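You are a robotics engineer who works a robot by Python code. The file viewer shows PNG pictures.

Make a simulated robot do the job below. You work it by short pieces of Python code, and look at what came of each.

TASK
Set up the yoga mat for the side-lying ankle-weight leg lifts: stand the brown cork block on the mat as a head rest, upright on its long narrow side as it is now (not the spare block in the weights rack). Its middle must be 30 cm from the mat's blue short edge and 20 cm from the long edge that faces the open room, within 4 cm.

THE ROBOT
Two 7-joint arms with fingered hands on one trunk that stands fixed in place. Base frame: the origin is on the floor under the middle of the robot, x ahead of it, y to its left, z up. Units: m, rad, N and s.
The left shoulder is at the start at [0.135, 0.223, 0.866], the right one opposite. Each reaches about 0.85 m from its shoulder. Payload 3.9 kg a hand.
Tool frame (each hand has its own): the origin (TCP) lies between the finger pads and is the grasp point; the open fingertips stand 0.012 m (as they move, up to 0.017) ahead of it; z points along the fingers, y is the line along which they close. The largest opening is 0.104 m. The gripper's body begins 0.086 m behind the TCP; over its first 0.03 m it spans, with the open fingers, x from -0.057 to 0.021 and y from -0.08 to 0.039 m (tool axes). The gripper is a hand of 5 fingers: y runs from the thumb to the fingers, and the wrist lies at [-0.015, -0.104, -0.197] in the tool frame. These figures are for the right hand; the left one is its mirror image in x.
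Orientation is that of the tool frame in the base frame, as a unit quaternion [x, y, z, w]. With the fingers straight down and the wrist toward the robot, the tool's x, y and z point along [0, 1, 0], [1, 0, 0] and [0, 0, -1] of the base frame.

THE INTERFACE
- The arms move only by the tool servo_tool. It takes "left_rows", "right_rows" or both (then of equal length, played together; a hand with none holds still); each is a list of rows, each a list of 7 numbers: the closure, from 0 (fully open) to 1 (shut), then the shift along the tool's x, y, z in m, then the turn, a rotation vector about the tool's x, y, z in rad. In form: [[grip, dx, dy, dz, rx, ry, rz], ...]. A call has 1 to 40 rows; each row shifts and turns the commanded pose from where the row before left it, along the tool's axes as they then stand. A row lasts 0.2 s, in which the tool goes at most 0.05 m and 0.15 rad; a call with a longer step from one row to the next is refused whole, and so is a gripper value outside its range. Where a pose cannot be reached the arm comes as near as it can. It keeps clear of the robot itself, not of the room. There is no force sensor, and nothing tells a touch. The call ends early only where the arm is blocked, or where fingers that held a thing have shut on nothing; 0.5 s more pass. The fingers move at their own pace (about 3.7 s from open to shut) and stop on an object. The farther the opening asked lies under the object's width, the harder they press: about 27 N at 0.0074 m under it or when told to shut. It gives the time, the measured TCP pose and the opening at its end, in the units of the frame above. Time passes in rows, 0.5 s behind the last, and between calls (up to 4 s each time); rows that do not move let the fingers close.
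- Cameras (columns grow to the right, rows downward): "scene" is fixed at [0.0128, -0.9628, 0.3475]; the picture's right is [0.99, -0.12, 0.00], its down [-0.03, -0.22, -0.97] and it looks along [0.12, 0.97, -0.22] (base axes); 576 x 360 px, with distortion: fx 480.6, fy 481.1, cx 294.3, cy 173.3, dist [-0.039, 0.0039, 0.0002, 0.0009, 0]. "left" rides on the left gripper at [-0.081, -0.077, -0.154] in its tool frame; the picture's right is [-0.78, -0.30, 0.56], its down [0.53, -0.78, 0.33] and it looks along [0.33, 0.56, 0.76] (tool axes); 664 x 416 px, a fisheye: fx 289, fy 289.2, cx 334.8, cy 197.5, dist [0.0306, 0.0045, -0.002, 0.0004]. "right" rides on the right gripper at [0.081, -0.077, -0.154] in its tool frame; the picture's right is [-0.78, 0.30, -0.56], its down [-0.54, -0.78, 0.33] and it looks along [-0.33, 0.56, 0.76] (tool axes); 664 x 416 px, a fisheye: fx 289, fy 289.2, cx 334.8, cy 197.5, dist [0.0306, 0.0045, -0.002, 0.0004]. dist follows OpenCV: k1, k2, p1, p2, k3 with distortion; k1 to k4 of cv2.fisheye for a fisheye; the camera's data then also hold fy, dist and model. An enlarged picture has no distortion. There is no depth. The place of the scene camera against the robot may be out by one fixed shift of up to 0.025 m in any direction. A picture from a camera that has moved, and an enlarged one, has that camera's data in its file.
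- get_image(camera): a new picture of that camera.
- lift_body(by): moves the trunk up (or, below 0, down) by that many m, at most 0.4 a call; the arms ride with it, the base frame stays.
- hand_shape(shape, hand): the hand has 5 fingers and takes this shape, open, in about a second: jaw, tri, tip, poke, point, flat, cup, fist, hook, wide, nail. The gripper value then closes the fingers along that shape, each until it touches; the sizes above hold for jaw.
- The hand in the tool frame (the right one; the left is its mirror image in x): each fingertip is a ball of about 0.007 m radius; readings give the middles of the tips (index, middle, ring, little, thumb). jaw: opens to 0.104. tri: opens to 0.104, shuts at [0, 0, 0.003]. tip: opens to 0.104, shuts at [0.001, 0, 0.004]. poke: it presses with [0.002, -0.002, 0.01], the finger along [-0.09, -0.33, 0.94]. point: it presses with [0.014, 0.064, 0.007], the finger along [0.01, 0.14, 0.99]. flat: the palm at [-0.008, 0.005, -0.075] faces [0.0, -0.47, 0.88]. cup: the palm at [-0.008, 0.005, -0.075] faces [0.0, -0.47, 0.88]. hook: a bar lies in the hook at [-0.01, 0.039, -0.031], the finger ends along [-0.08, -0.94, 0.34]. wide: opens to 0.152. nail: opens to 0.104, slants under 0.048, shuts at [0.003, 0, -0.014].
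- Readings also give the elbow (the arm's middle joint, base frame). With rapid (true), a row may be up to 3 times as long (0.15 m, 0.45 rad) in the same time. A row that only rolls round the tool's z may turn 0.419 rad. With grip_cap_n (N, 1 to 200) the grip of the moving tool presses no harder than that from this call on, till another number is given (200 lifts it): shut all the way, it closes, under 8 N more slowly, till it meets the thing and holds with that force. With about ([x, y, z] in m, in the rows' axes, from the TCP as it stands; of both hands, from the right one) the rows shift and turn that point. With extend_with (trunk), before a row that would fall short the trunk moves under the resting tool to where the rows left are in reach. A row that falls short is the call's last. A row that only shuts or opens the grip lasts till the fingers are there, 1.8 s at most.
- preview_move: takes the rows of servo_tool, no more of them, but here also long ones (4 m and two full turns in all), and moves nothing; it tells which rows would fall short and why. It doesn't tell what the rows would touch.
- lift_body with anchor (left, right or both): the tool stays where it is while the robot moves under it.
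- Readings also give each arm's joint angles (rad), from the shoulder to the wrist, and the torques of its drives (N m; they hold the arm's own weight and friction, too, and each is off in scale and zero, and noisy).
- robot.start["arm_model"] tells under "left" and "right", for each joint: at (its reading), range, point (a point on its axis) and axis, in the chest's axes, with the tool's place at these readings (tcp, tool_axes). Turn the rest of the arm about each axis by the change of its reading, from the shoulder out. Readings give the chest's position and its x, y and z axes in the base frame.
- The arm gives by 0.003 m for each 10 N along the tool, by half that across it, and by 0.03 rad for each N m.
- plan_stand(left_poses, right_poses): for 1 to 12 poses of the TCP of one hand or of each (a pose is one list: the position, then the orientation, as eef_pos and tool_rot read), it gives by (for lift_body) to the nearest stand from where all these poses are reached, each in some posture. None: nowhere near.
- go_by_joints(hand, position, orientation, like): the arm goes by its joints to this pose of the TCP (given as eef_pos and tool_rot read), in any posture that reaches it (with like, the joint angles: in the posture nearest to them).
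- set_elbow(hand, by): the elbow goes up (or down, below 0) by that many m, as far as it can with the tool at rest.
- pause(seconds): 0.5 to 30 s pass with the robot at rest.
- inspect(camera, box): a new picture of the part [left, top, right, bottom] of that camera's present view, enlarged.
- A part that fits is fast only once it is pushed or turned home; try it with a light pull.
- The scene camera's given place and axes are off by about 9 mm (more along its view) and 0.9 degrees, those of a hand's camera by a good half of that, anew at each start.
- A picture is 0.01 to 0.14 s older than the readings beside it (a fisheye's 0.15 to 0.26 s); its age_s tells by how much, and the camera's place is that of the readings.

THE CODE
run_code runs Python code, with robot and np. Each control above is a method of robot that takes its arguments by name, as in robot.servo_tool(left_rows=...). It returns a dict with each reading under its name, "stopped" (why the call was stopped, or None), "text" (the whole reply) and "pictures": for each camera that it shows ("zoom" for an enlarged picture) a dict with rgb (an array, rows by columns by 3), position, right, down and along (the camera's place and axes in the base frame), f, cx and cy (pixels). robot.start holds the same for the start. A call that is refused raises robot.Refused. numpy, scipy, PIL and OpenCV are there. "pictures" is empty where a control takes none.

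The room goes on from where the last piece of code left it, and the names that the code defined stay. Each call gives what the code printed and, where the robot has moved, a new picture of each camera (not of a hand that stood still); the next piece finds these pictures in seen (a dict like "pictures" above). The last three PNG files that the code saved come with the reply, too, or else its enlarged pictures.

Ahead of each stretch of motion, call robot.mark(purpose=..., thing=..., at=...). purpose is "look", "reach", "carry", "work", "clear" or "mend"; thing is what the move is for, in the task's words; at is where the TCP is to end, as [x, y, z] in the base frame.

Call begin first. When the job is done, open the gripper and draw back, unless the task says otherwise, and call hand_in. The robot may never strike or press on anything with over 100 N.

Request:
begin()

```text
The code runs in /workdir/runs/start0.
time_s: 0.0
left_eef_pos: [0.501, 0.316, 0.3127]
left_tool_rot: [0.707, 0.707, 0.0, -0.001]
left_finger_gap: 0.1036
left_shape: jaw
left_fingertips: [[-0.0064, 0.0577, 0.0029], [0.0116, 0.0582, 0.0037], [0.0281, 0.0594, 0.0004], [0.0427, 0.0566, -0.0193], [0.0007, -0.0596, 0.0023]]
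left_joint angles: [0.321, 0.623, -0.298, 1.669, 0.278, -0.738, 0.454]
left_joint torques: [7.19, 7.91, 5.63, 5.7, -0.36, 0.86, -0.11]
left_elbow: [0.1157, 0.4113, 0.5977]
right_eef_pos: [0.2599, -0.3495, 0.2107]
right_tool_rot: [0.707, 0.707, 0.0, -0.001]
right_finger_gap: 0.1035
right_shape: jaw
right_fingertips: [[0.0056, 0.0582, 0.0034], [-0.0109, 0.0591, 0.0033], [-0.0278, 0.0593, 0.0004], [-0.0431, 0.0566, -0.0191], [0.0001, -0.0587, 0.0027]]
right_joint angles: [-0.272, 0.433, -0.024, 1.546, 0.354, -0.157, 0.08]
right_joint torques: [-3.99, 4.7, 2.78, 4.51, 0.05, 0.7, 0.04]
right_elbow: [-0.0536, -0.3597, 0.6312]
trunk travel left (down, up): [-0.028, 0.363]
chest position: [0.101, -0.0006, 0.8835]
chest axes: [[0.8943, 0.0, -0.4475], [0.0, 1.0, -0.0001], [0.4475, 0.0, 0.8943]]
at 0 s; pictures: scene, right, left
```

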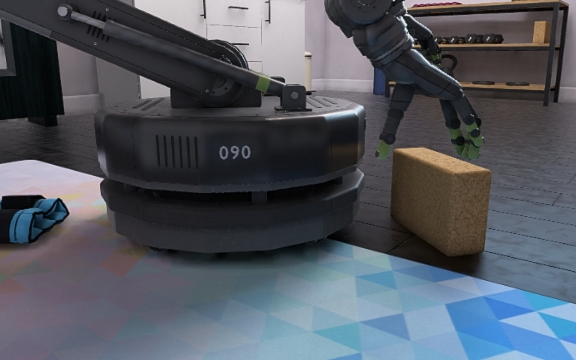

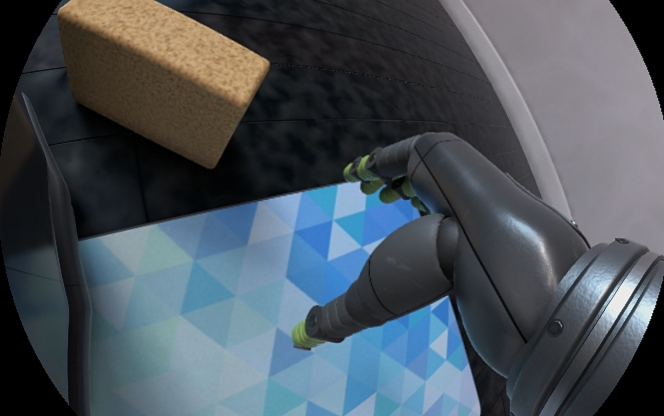

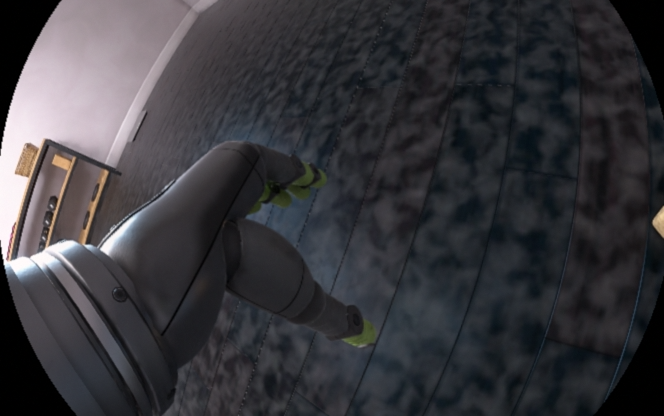

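```python
import cv2, pickle
from PIL import Image
s=robot.start
print(s.keys())
for k,v in s['pictures'].items():
    print(k,{a:(b if a!='rgb' else b.shape) for a,b in v.items()})
print(s['arm_model'])
for k,v in s['pictures'].items():
    Image.fromarray(v['rgb']).resize((v['rgb'].shape[1]*2,v['rgb'].shape[0]*2),Image.LANCZOS).save(f'{k}0.png')
```

```text
dict_keys(['stopped', 'text', 'time_s', 'left_eef_pos', 'left_tool_rot', 'left_finger_gap', 'left_shape', 'left_fingertips', 'left_joint angles', 'left_joint torques', 'left_elbow', 'right_eef_pos', 'right_tool_rot', 'right_finger_gap', 'right_shape', 'right_fingertips', 'right_joint angles', 'right_joint torques', 'right_elbow', 'trunk travel left (down, up)', 'chest position', 'chest axes', 'pictures', 'arm_model'])
scene {'position': array([ 0.0128, -0.9628,  0.3475]), 'right': array([ 0.9923, -0.1243,  0.    ]), 'down': array([-0.0277, -0.2211, -0.9748]), 'along': array([ 0.1211,  0.9673, -0.2229]), 'f': 480.6, 'cx': 294.3, 'cy': 173.3, 'fy': 481.1, 'dist': array([-0.039 ,  0.0039,  0.0002,  0.0009,  0.    ]), 'model': 'radial', 'age_s': 0.123, 'rgb': (360, 576, 3)}
right {'position': array([ 0.1829, -0.2705,  0.365 ]), 'right': array([ 0.2952, -0.776 ,  0.5574]), 'down': array([-0.7769, -0.5345, -0.3327]), 'along': array([ 0.5561, -0.3348, -0.7606]), 'f': 289.0, 'cx': 334.8, 'cy': 197.5, 'fy': 289.2, 'dist': array([ 0.0306,  0.0045, -0.002 ,  0.0004]), 'model': 'fisheye', 'age_s': 0.222, 'rgb': (416, 664, 3)}
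left {'position': array([0.4246, 0.2347, 0.4664]), 'right': array([-0.2952, -0.7772, -0.5556]), 'down': array([-0.7786,  0.5328, -0.3315]), 'along': array([ 0.5537,  0.3348, -0.7625]), 'f': 289.0, 'cx': 334.8, 'cy': 197.5, 'fy': 289.2, 'dist': array([ 0.0306,  0.0045, -0.002 ,  0.0004]), 'model': 'fisheye', 'age_s': 0.206, 'rgb': (416, 664, 3)}
{'left': {'at': [0.32044, 0.62291, -0.29897, 1.66801, 0.27716, -0.73862, 0.45326], 'range': [[-1.15192, 2.96706], [-0.40143, 2.56563], [-2.56563, 2.56563], [0.03491, 2.51327], [-2.86234, 2.86234], [-2.00713, 2.00713], [-3.00197, 3.00197]], 'point': [[0.039, 0.1535, 0.0003], [0.039, 0.223, 0.0003], [0.0642, 0.2803, -0.0754], [0.1422, 0.4094, -0.2493], [0.2394, 0.392, -0.2438], [0.4309, 0.3314, -0.2], [0.4802, 0.3314, -0.2245]], 'axis': [[0.0, -1.0, -0.0001], [0.9488, 0.0, 0.3159], [-0.2565, -0.5834, 0.7706], [-0.1033, -0.7761, -0.622], [-0.9316, 0.2947, -0.213], [-0.1947, -0.8991, -0.3921], [-0.8955, -0.0001, 0.445]], 'slides': [False, False, False, False, False, False, False], 'tcp': [0.6126, 0.3164, -0.3297], 'tool_axes': [[-0.0001, 1.0, 0.0], [0.8943, 0.0001, 0.4474], [0.4474, 0.0, -0.8943]]}, 'right': {'at': [-0.27279, 0.43354, -0.02531, 1.54706, 0.3543, -0.1576, 0.08063], 'range': [[-1.15192, 2.96706], [-0.40143, 2.56563], [-2.56563, 2.56563], [0.03491, 2.51327], [-2.86234, 2.86234], [-2.00713, 2.00713], [-3.00197, 3.00197]], 'point': [[0.039, -0.1536, 0.0003], [0.039, -0.2231, 0.0003], [0.015, -0.2644, -0.0856], [-0.0217, -0.3603, -0.2916], [0.0653, -0.3674, -0.338], [0.2615, -0.3648, -0.3995], [0.3108, -0.3647, -0.424]], 'axis': [[0.0, -1.0, -0.0001], [-0.9633, 0.0, 0.2686], [-0.2437, -0.4201, -0.8741], [0.1372, -0.9072, 0.3978], [0.954, 0.013, -0.2994], [0.0362, -0.9967, 0.0722], [0.8955, 0.0003, -0.445]], 'slides': [False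, False, False, False, False, False, False], 'tcp': [0.4432, -0.3497, -0.5292], 'tool_axes': [[-0.0004, 1.0, -0.0001], [0.8943, 0.0003, 0.4474], [0.4474, 0.0001, -0.8943]]}}
at 0 s; pictures: scene0.png, right0.png, left0.png
```

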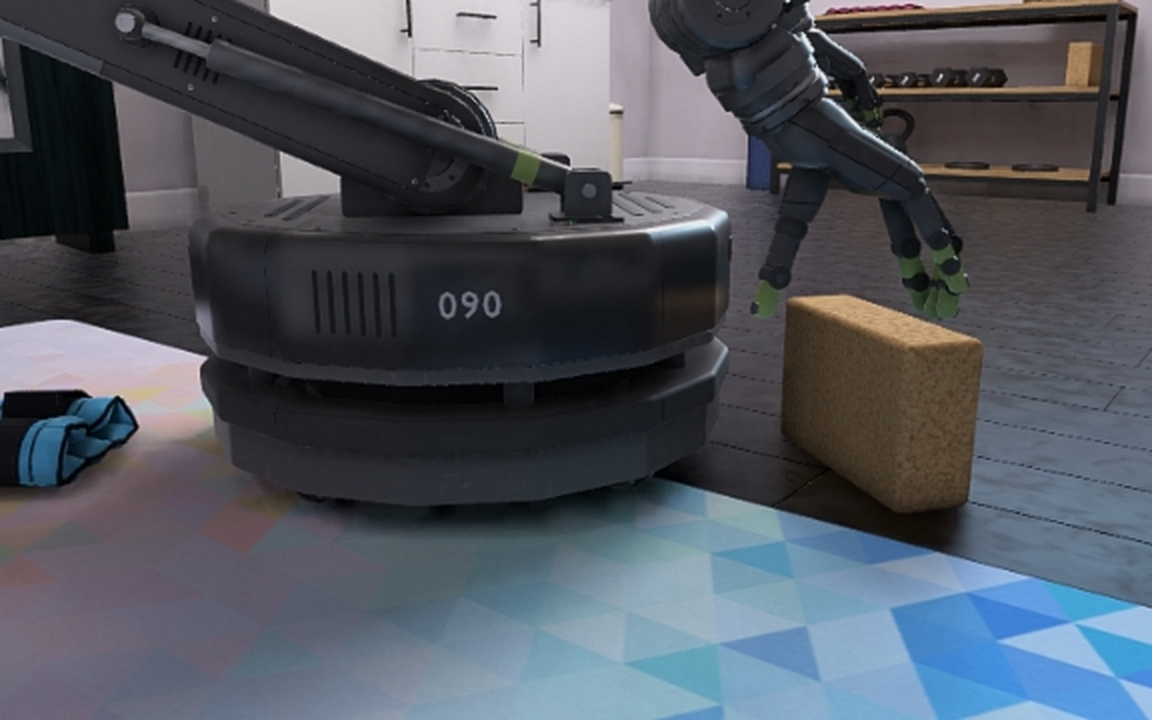

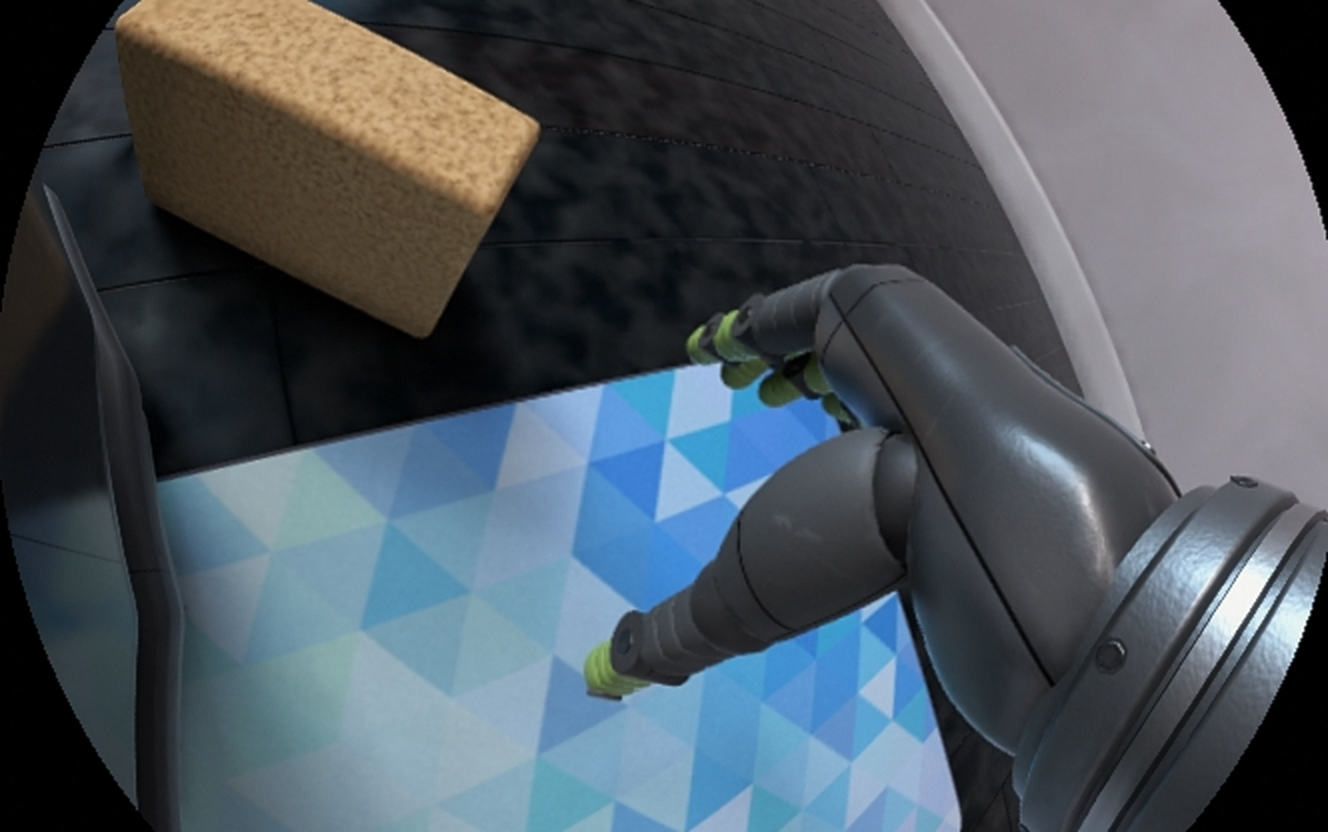

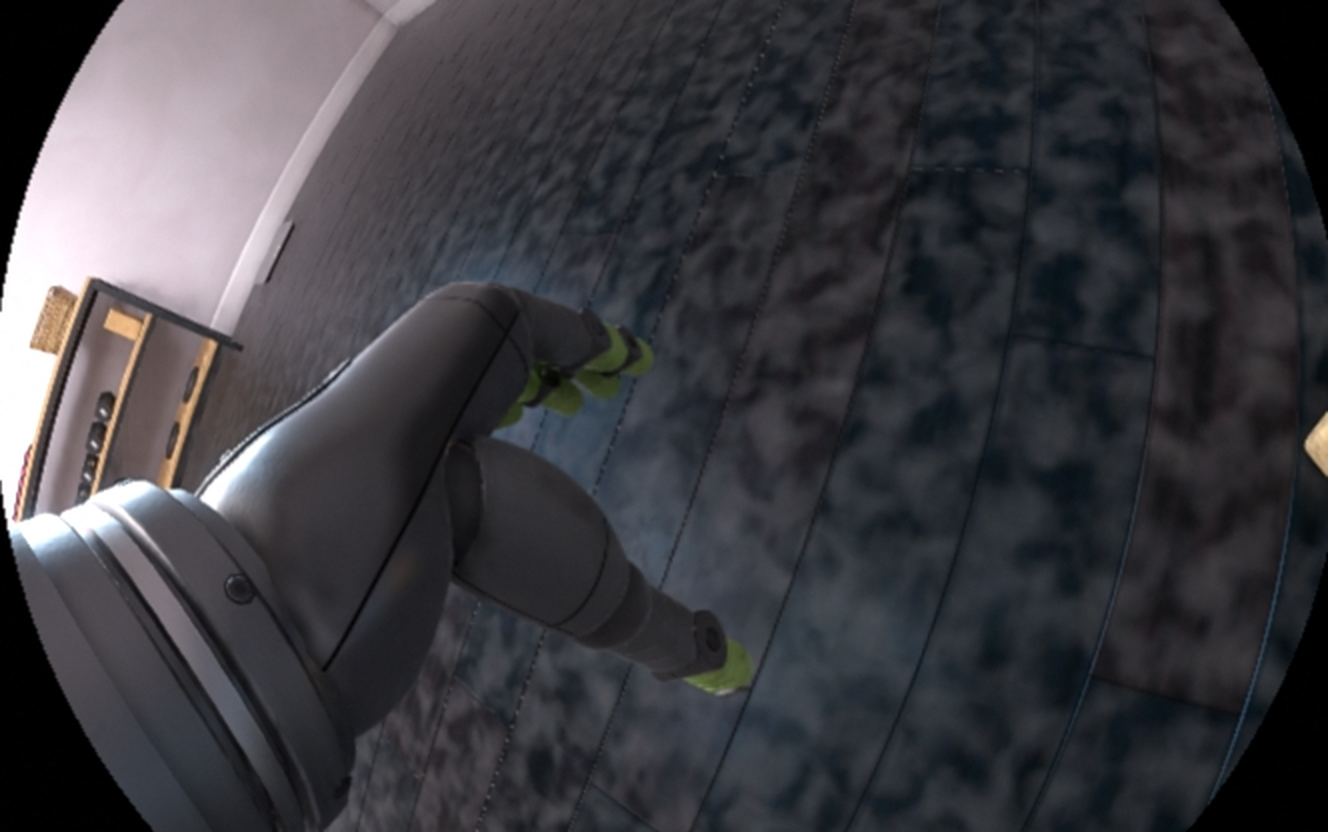

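```python
from scipy.spatial.transform import Rotation as Rot
def Kof(p): return np.array([[p['f'],0,p['cx']],[0,p.get('fy',p['f']),p['cy']],[0,0,1.]])
def Rof(p): return np.array([p['right'],p['down'],p['along']],float)
def proj(p,P):
    P=np.asarray(P,float).reshape(-1,3)
    C=(P-np.array(p['position']))@Rof(p).T
    m=p.get('model'); fy=p.get('fy',p['f'])
    if m=='fisheye':
        r=np.hypot(C[:,0],C[:,1]); th=np.arctan2(r,C[:,2]); k=p['dist']
        td=th*(1+k[0]*th**2+k[1]*th**4+k[2]*th**6+k[3]*th**8)
        x=C[:,0]/np.maximum(r,1e-9)*td; y=C[:,1]/np.maximum(r,1e-9)*td
        bad=th>1.5
    else:
        x=C[:,0]/C[:,2]; y=C[:,1]/C[:,2]; bad=(C[:,2]<0.01)
        if m=='radial':
            k1,k2,p1,p2,k3=p['dist']; r2=x*x+y*y; bad|=r2>2
            d=1+k1*r2+k2*r2**2+k3*r2**3
            x,y=x*d+2*p1*x*y+p2*(r2+2*x*x), y*d+p1*(r2+2*y*y)+2*p2*x*y
    uv=np.c_[x*p['f']+p['cx'],y*fy+p['cy']]
    uv[bad]=-1000
    return uv
def ray(p,uv):
    uv=np.asarray(uv,float).reshape(-1,1,2); m=p.get('model')
    if m=='fisheye': n=cv2.fisheye.undistortPoints(uv,Kof(p),np.array(p['dist'],float))
    elif m=='radial': n=cv2.undistortPoints(uv,Kof(p),np.array(p['dist'],float))
    else: n=cv2.undistortPoints(uv,Kof(p),None)
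    n=n.reshape(-1,2); d=np.c_[n,np.ones(len(n))]@Rof(p)
    return d/np.linalg.norm(d,axis=1,keepdims=True)
def onz(p,uv,z=0):
    d=ray(p,uv); o=np.array(p['position']); t=(z-o[2])/d[:,2]
    return o+d*t[:,None]
def ortho(p,x0,x1,y0,y1,res=0.0015,z=0.005,grid=True):
    xs=np.arange(x0,x1,res); ys=np.arange(y1,y0,-res)
    X,Y=np.meshgrid(xs,ys)
    uv=proj(p,np.c_[X.ravel(),Y.ravel(),np.full(X.size,z)]).astype(np.float32)
    im=cv2.remap(p['rgb'],uv[:,0].reshape(X.shape),uv[:,1].reshape(X.shape),cv2.INTER_CUBIC)
    if grid:
        for x in np.arange(np.ceil(x0*10)/10,x1,0.1):
            c=int(round((x-x0)/res)); cv2.line(im,(c,0),(c,im.shape[0]),(255,255,0),1); cv2.putText(im,f'{x:.1f}',(c+2,12),0,0.4,(255,60,60),1)
        for y in np.arange(np.ceil(y0*10)/10,y1,0.1):
            c=int(round((y1-y)/res)); cv2.line(im,(0,c),(im.shape[1],c),(255,255,0),1); cv2.putText(im,f'{y:.1f}',(2,c-2),0,0.4,(255,60,60),1)
    return im
P0=s['pictures']
Image.fromarray(ortho(P0['right'],-0.3,1.2,-1.2,0.2)).save('o_r.png')
Image.fromarray(ortho(P0['scene'],-1.2,1.0,-0.8,1.2,res=0.002)).save('o_s.png')
```

```text
at 0 s; pictures: o_r.png, o_s.png
```

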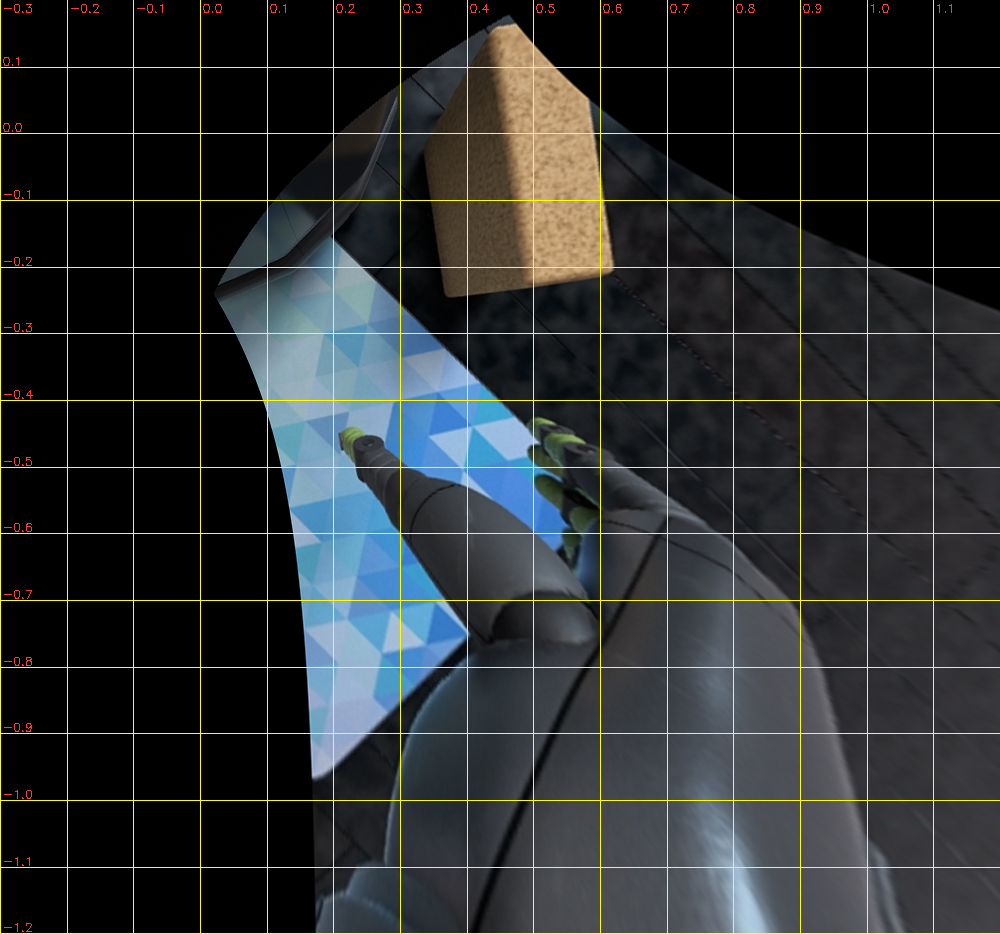

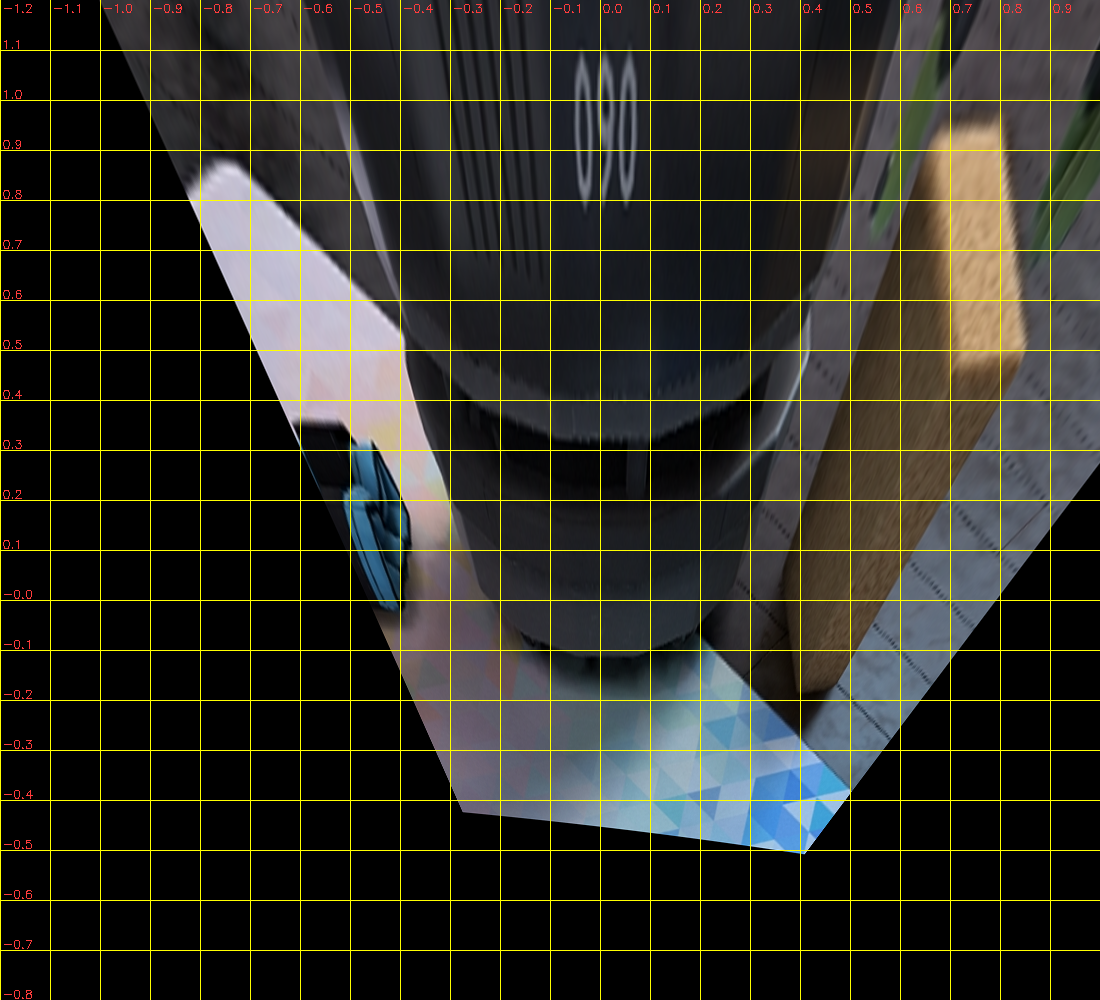

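```python
a=ortho(P0['right'],-3,4,-3,4,res=0.007,z=0,grid=False)
b=ortho(P0['left'],-3,4,-3,4,res=0.007,z=0,grid=False)
c=ortho(P0['scene'],-3,4,-3,4,res=0.007,z=0,grid=False)
im=c.copy(); m=b.sum(2)>10; im[m]=b[m]; m=a.sum(2)>10; im[m]=a[m]
for x in range(-3,5):
    k=int((x+3)/0.007); cv2.line(im,(k,0),(k,1000),(255,255,0),1); cv2.line(im,(0,k),(1000,k),(255,255,0),1)
Image.fromarray(im).save('wide.png')
z1=robot.inspect(camera='scene',box=[360,110,540,290])['pictures']['zoom']
print({a:(b if a!='rgb' else b.shape) for a,b in z1.items()})
Image.fromarray(z1['rgb']).save('z1.png')
z2=robot.inspect(camera='right',box=[40,0,300,190])['pictures']['zoom']
print({a:(b if a!='rgb' else b.shape) for a,b in z2.items()})
Image.fromarray(z2['rgb']).save('z2.png')
```

```text
{'position': array([ 0.0128, -0.9628,  0.3475]), 'right': array([ 0.9923, -0.1243,  0.    ]), 'down': array([-0.0277, -0.2211, -0.9748]), 'along': array([ 0.1211,  0.9673, -0.2229]), 'f': 947.6, 'cx': -21.7, 'cy': 125.9, 'age_s': 0.123, 'rgb': (358, 576, 3)}
{'position': array([ 0.1829, -0.2705,  0.365 ]), 'right': array([ 0.2952, -0.776 ,  0.5574]), 'down': array([-0.7769, -0.5345, -0.3327]), 'along': array([ 0.5561, -0.3348, -0.7606]), 'f': 313.4, 'cx': 671.9, 'cy': 671.9, 'age_s': 0.222, 'rgb': (664, 664, 3)}
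at 0 s; pictures: wide.png, z1.png, z2.png
```

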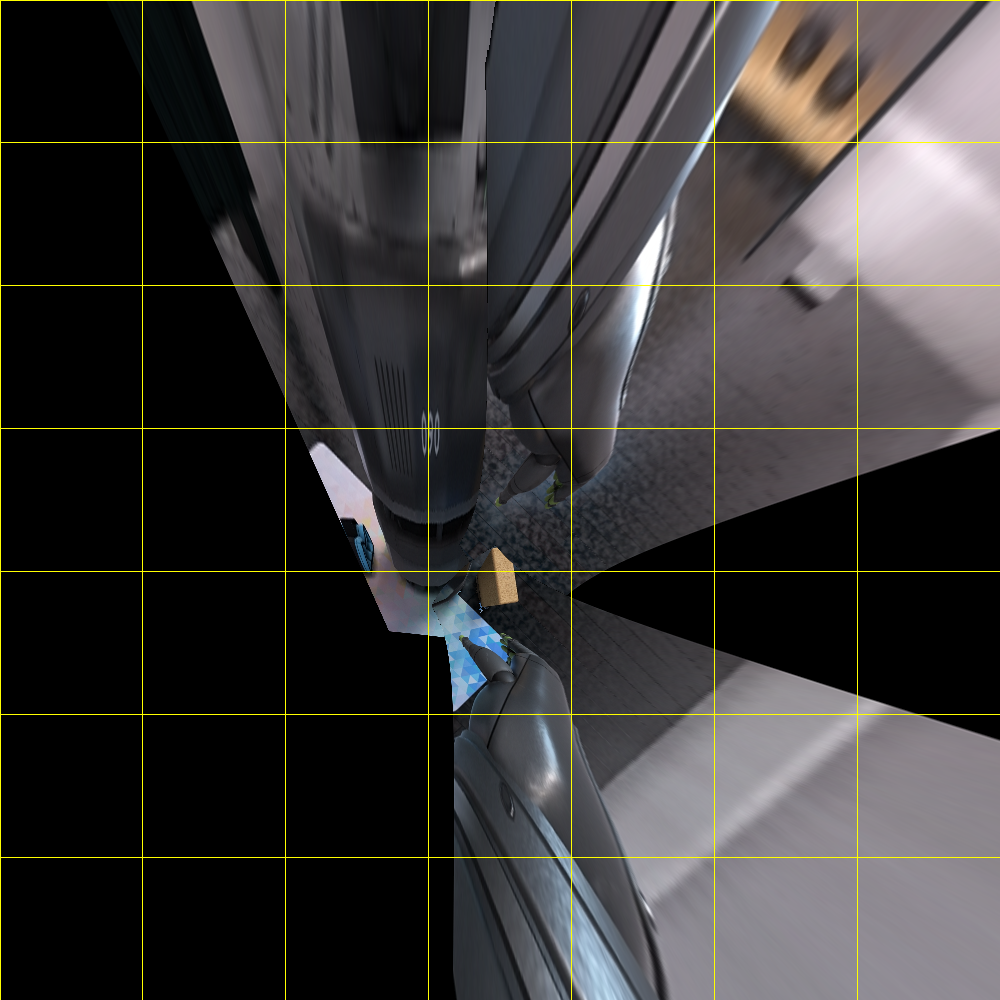

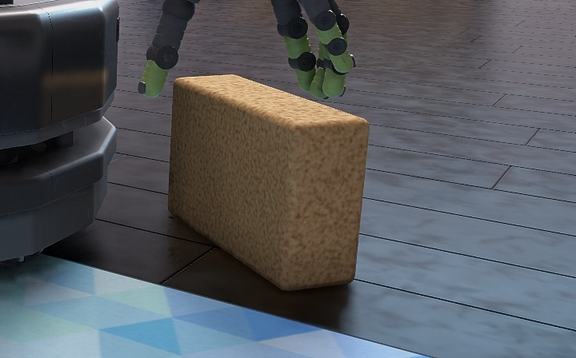

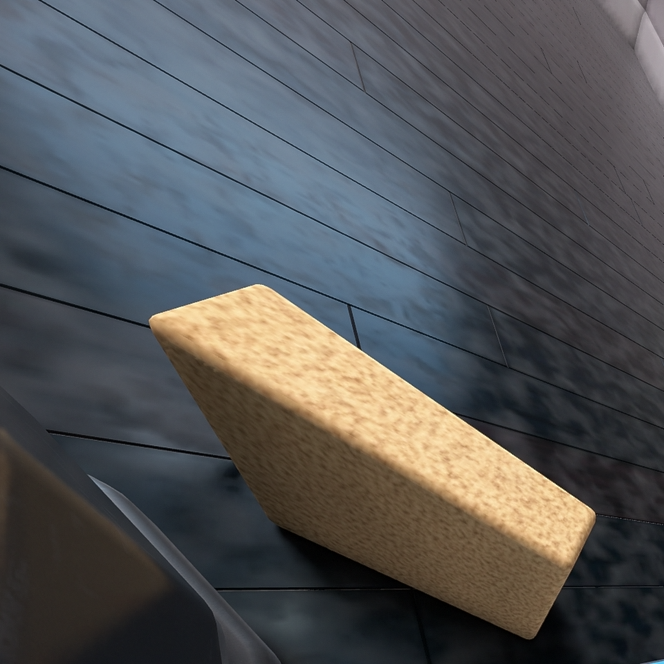

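```python
z3=robot.inspect(camera='right',box=[340,230,560,416])['pictures']['zoom']
z4=robot.inspect(camera='right',box=[70,150,440,416])['pictures']['zoom']
z5=robot.inspect(camera='scene',box=[300,200,576,360])['pictures']['zoom']
for n,z in (('z3',z3),('z4',z4),('z5',z5)):
    print({a:(b if a!='rgb' else b.shape) for a,b in z.items() if a in('f','cx','cy','rgb')})
    Image.fromarray(z['rgb']).resize((z['rgb'].shape[1]*2,z['rgb'].shape[0]*2),Image.LANCZOS).save(n+'.png')
```

```text
{'f': 542.4, 'cx': -9.8, 'cy': -25.3, 'rgb': (664, 664, 3)}
{'f': 254.4, 'cx': 545.4, 'cy': 118.3, 'rgb': (664, 664, 3)}
{'f': 985.5, 'cx': -11.7, 'cy': -36.3, 'rgb': (358, 576, 3)}
at 0 s; pictures: z3.png, z4.png, z5.png
```

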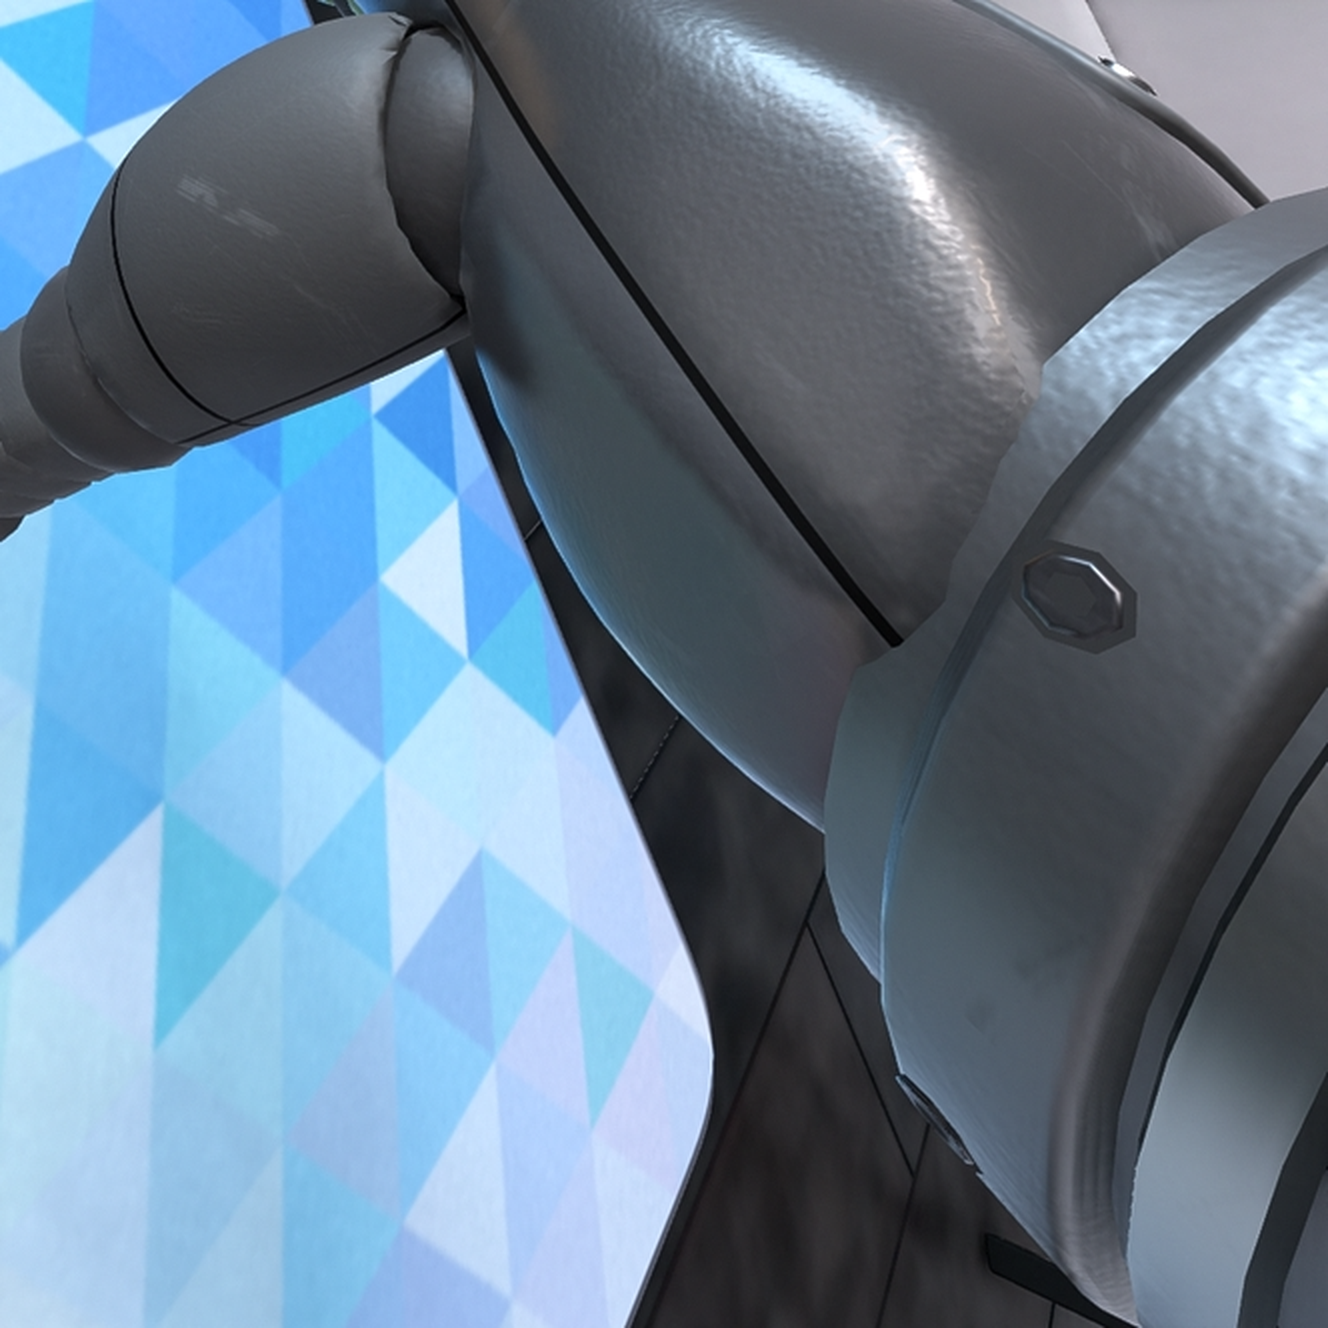

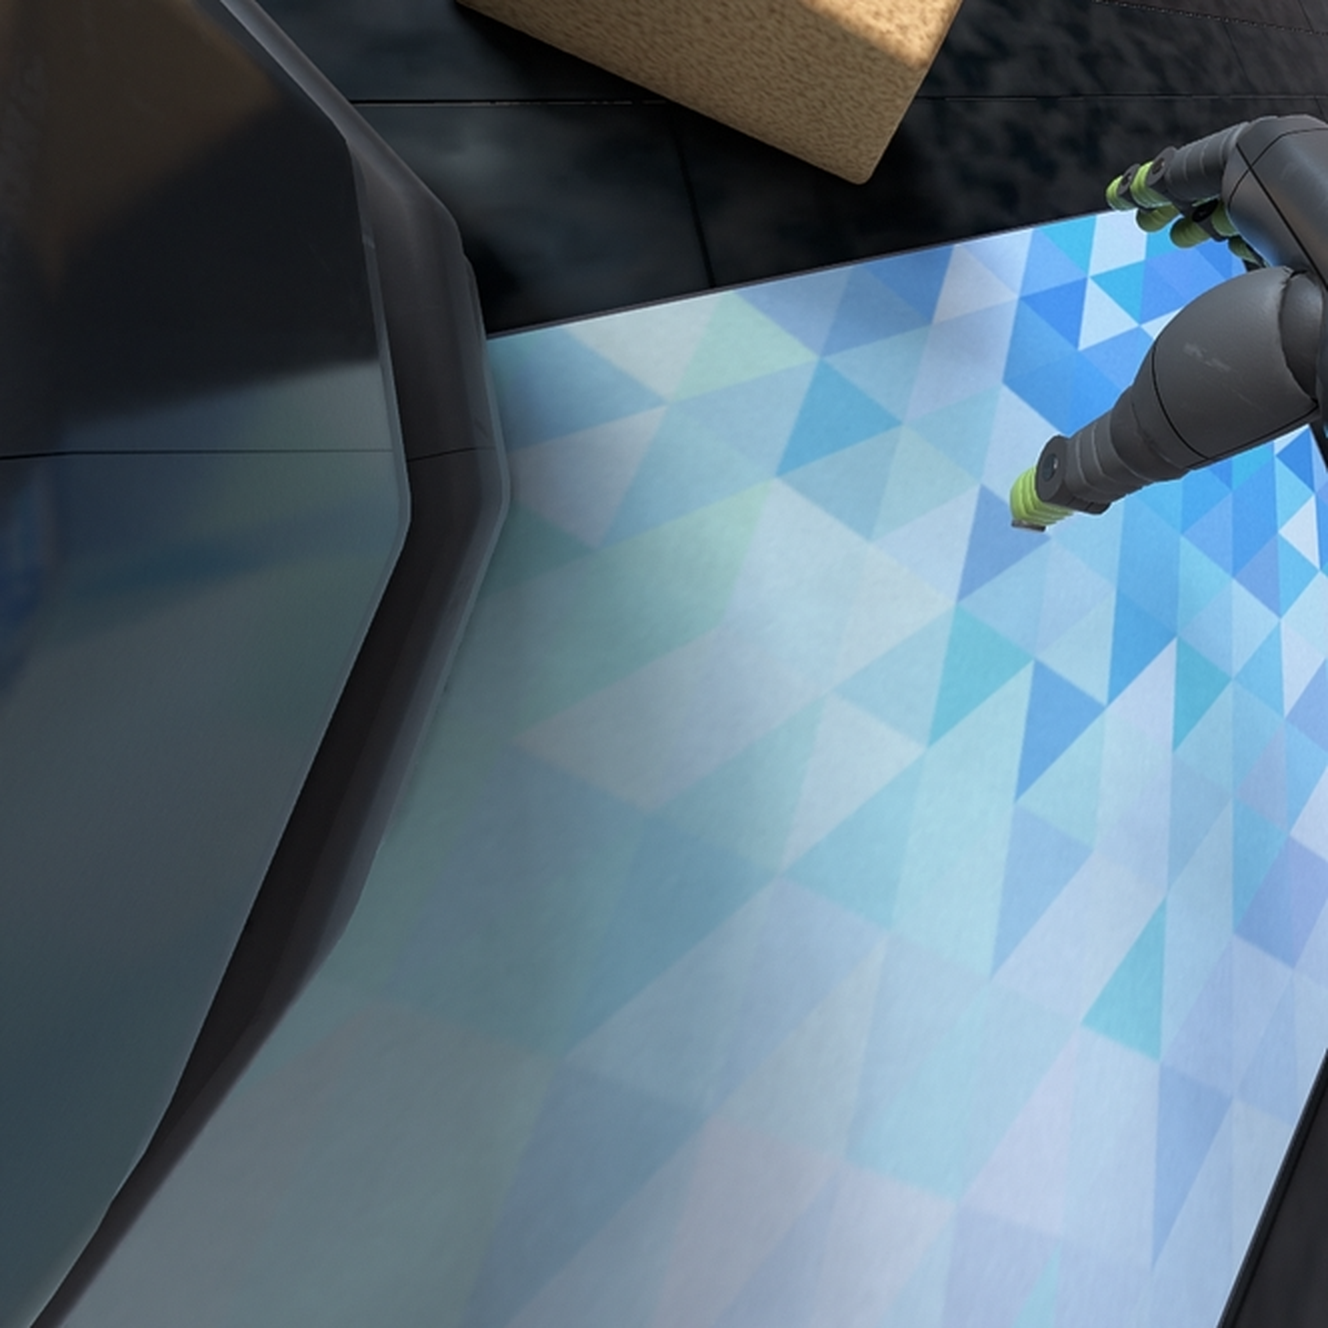

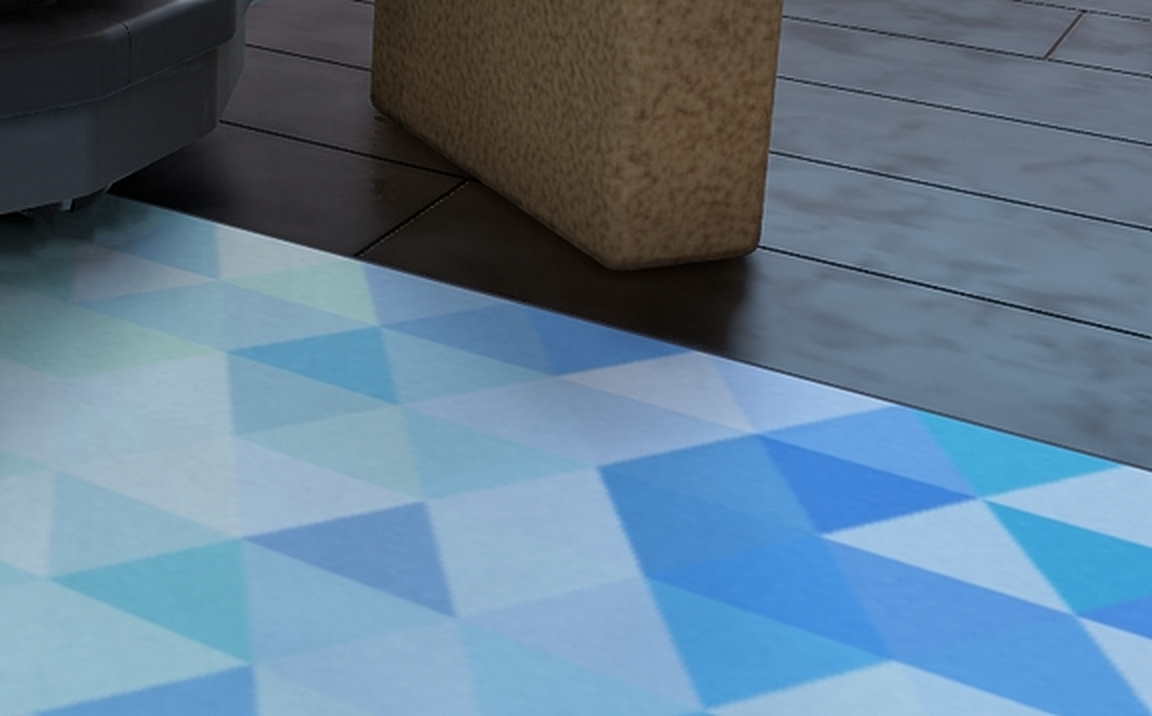

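```python
z6=robot.inspect(camera='scene',box=[340,30,510,170])['pictures']['zoom']
im=cv2.resize(z6['rgb'],None,fx=2,fy=2,interpolation=cv2.INTER_CUBIC)
Rt=Rot.from_quat(s['right_tool_rot']).as_matrix(); pt=np.array(s['right_eef_pos'])
tips=pt+np.array(s['right_fingertips'])@Rt.T
for u in proj(z6,tips): cv2.circle(im,(int(u[0]*2),int(u[1]*2)),4,(255,0,0),1)
print(proj(z6,tips)*2)
Image.fromarray(im).save('z6.png')
z7=robot.inspect(camera='right',box=[270,130,450,370])['pictures']['zoom']
im=cv2.resize(z7['rgb'],None,fx=2,fy=2,interpolation=cv2.INTER_CUBIC)
for u in proj(z7,tips): cv2.circle(im,(int(u[0]*2),int(u[1]*2)),4,(255,0,0),1)
print(proj(z7,tips)*2)
Image.fromarray(im).save('z7.png')
a4=np.array([(821,358),(776,477),(903,425),(1002,384),(1019,297),(1087,276),(1080,349),(981,484),(956,606),(927,747),(1033,659),(1141,326),(667,402)])/2-0.25
a5=np.array([(383,326),(229,351),(399,404),(598,466),(755,433),(982,498),(821,534),(426,501),(243,539),(49,579),(251,664),(1076,616),(218,279)])/2-0.25
print(np.c_[onz(z4,a4,0.005),onz(z5,a5,0.005)].round(3))
Image.fromarray(cv2.resize(z2['rgb'],None,fx=2,fy=2,interpolation=cv2.INTER_CUBIC)).save('z2.png')
```

```text
[[733.42281895 701.75650075]
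 [764.54850824 714.27172447]
 [796.31111526 717.3362644 ]
 [821.52115131 655.31537183]
 [324.66815207 714.42015143]]
[[ 569.24662672  261.86711707]
 [ 648.24575929  313.77620642]
 [ 735.44314629  362.13252993]
 [ 886.3540375   387.02437513]
 [ 327.81869953 1058.07651518]]
[[ 0.251 -0.286  0.005  0.274 -0.231  0.005]
 [ 0.185 -0.301  0.005  0.205 -0.246  0.005]
 [ 0.236 -0.351  0.005  0.257 -0.3    0.005]
 [ 0.289 -0.404  0.005  0.311 -0.355  0.005]
 [ 0.356 -0.388  0.005  0.379 -0.339  0.005]
 [ 0.408 -0.439  0.005  0.433 -0.393  0.005]
 [ 0.344 -0.456  0.005  0.365 -0.408  0.005]
 [ 0.223 -0.418  0.005  0.242 -0.371  0.005]
 [ 0.156 -0.432  0.005  0.173 -0.388  0.005]
 [ 0.093 -0.446  0.005  0.106 -0.404  0.005]
 [ 0.143 -0.496  0.005  0.158 -0.457  0.005]
 [ 0.394 -0.508  0.005  0.417 -0.464  0.005]
 [ 0.199 -0.233  0.005  0.218 -0.174  0.005]]
at 0 s; pictures: z6.png, z7.png, z2.png
```

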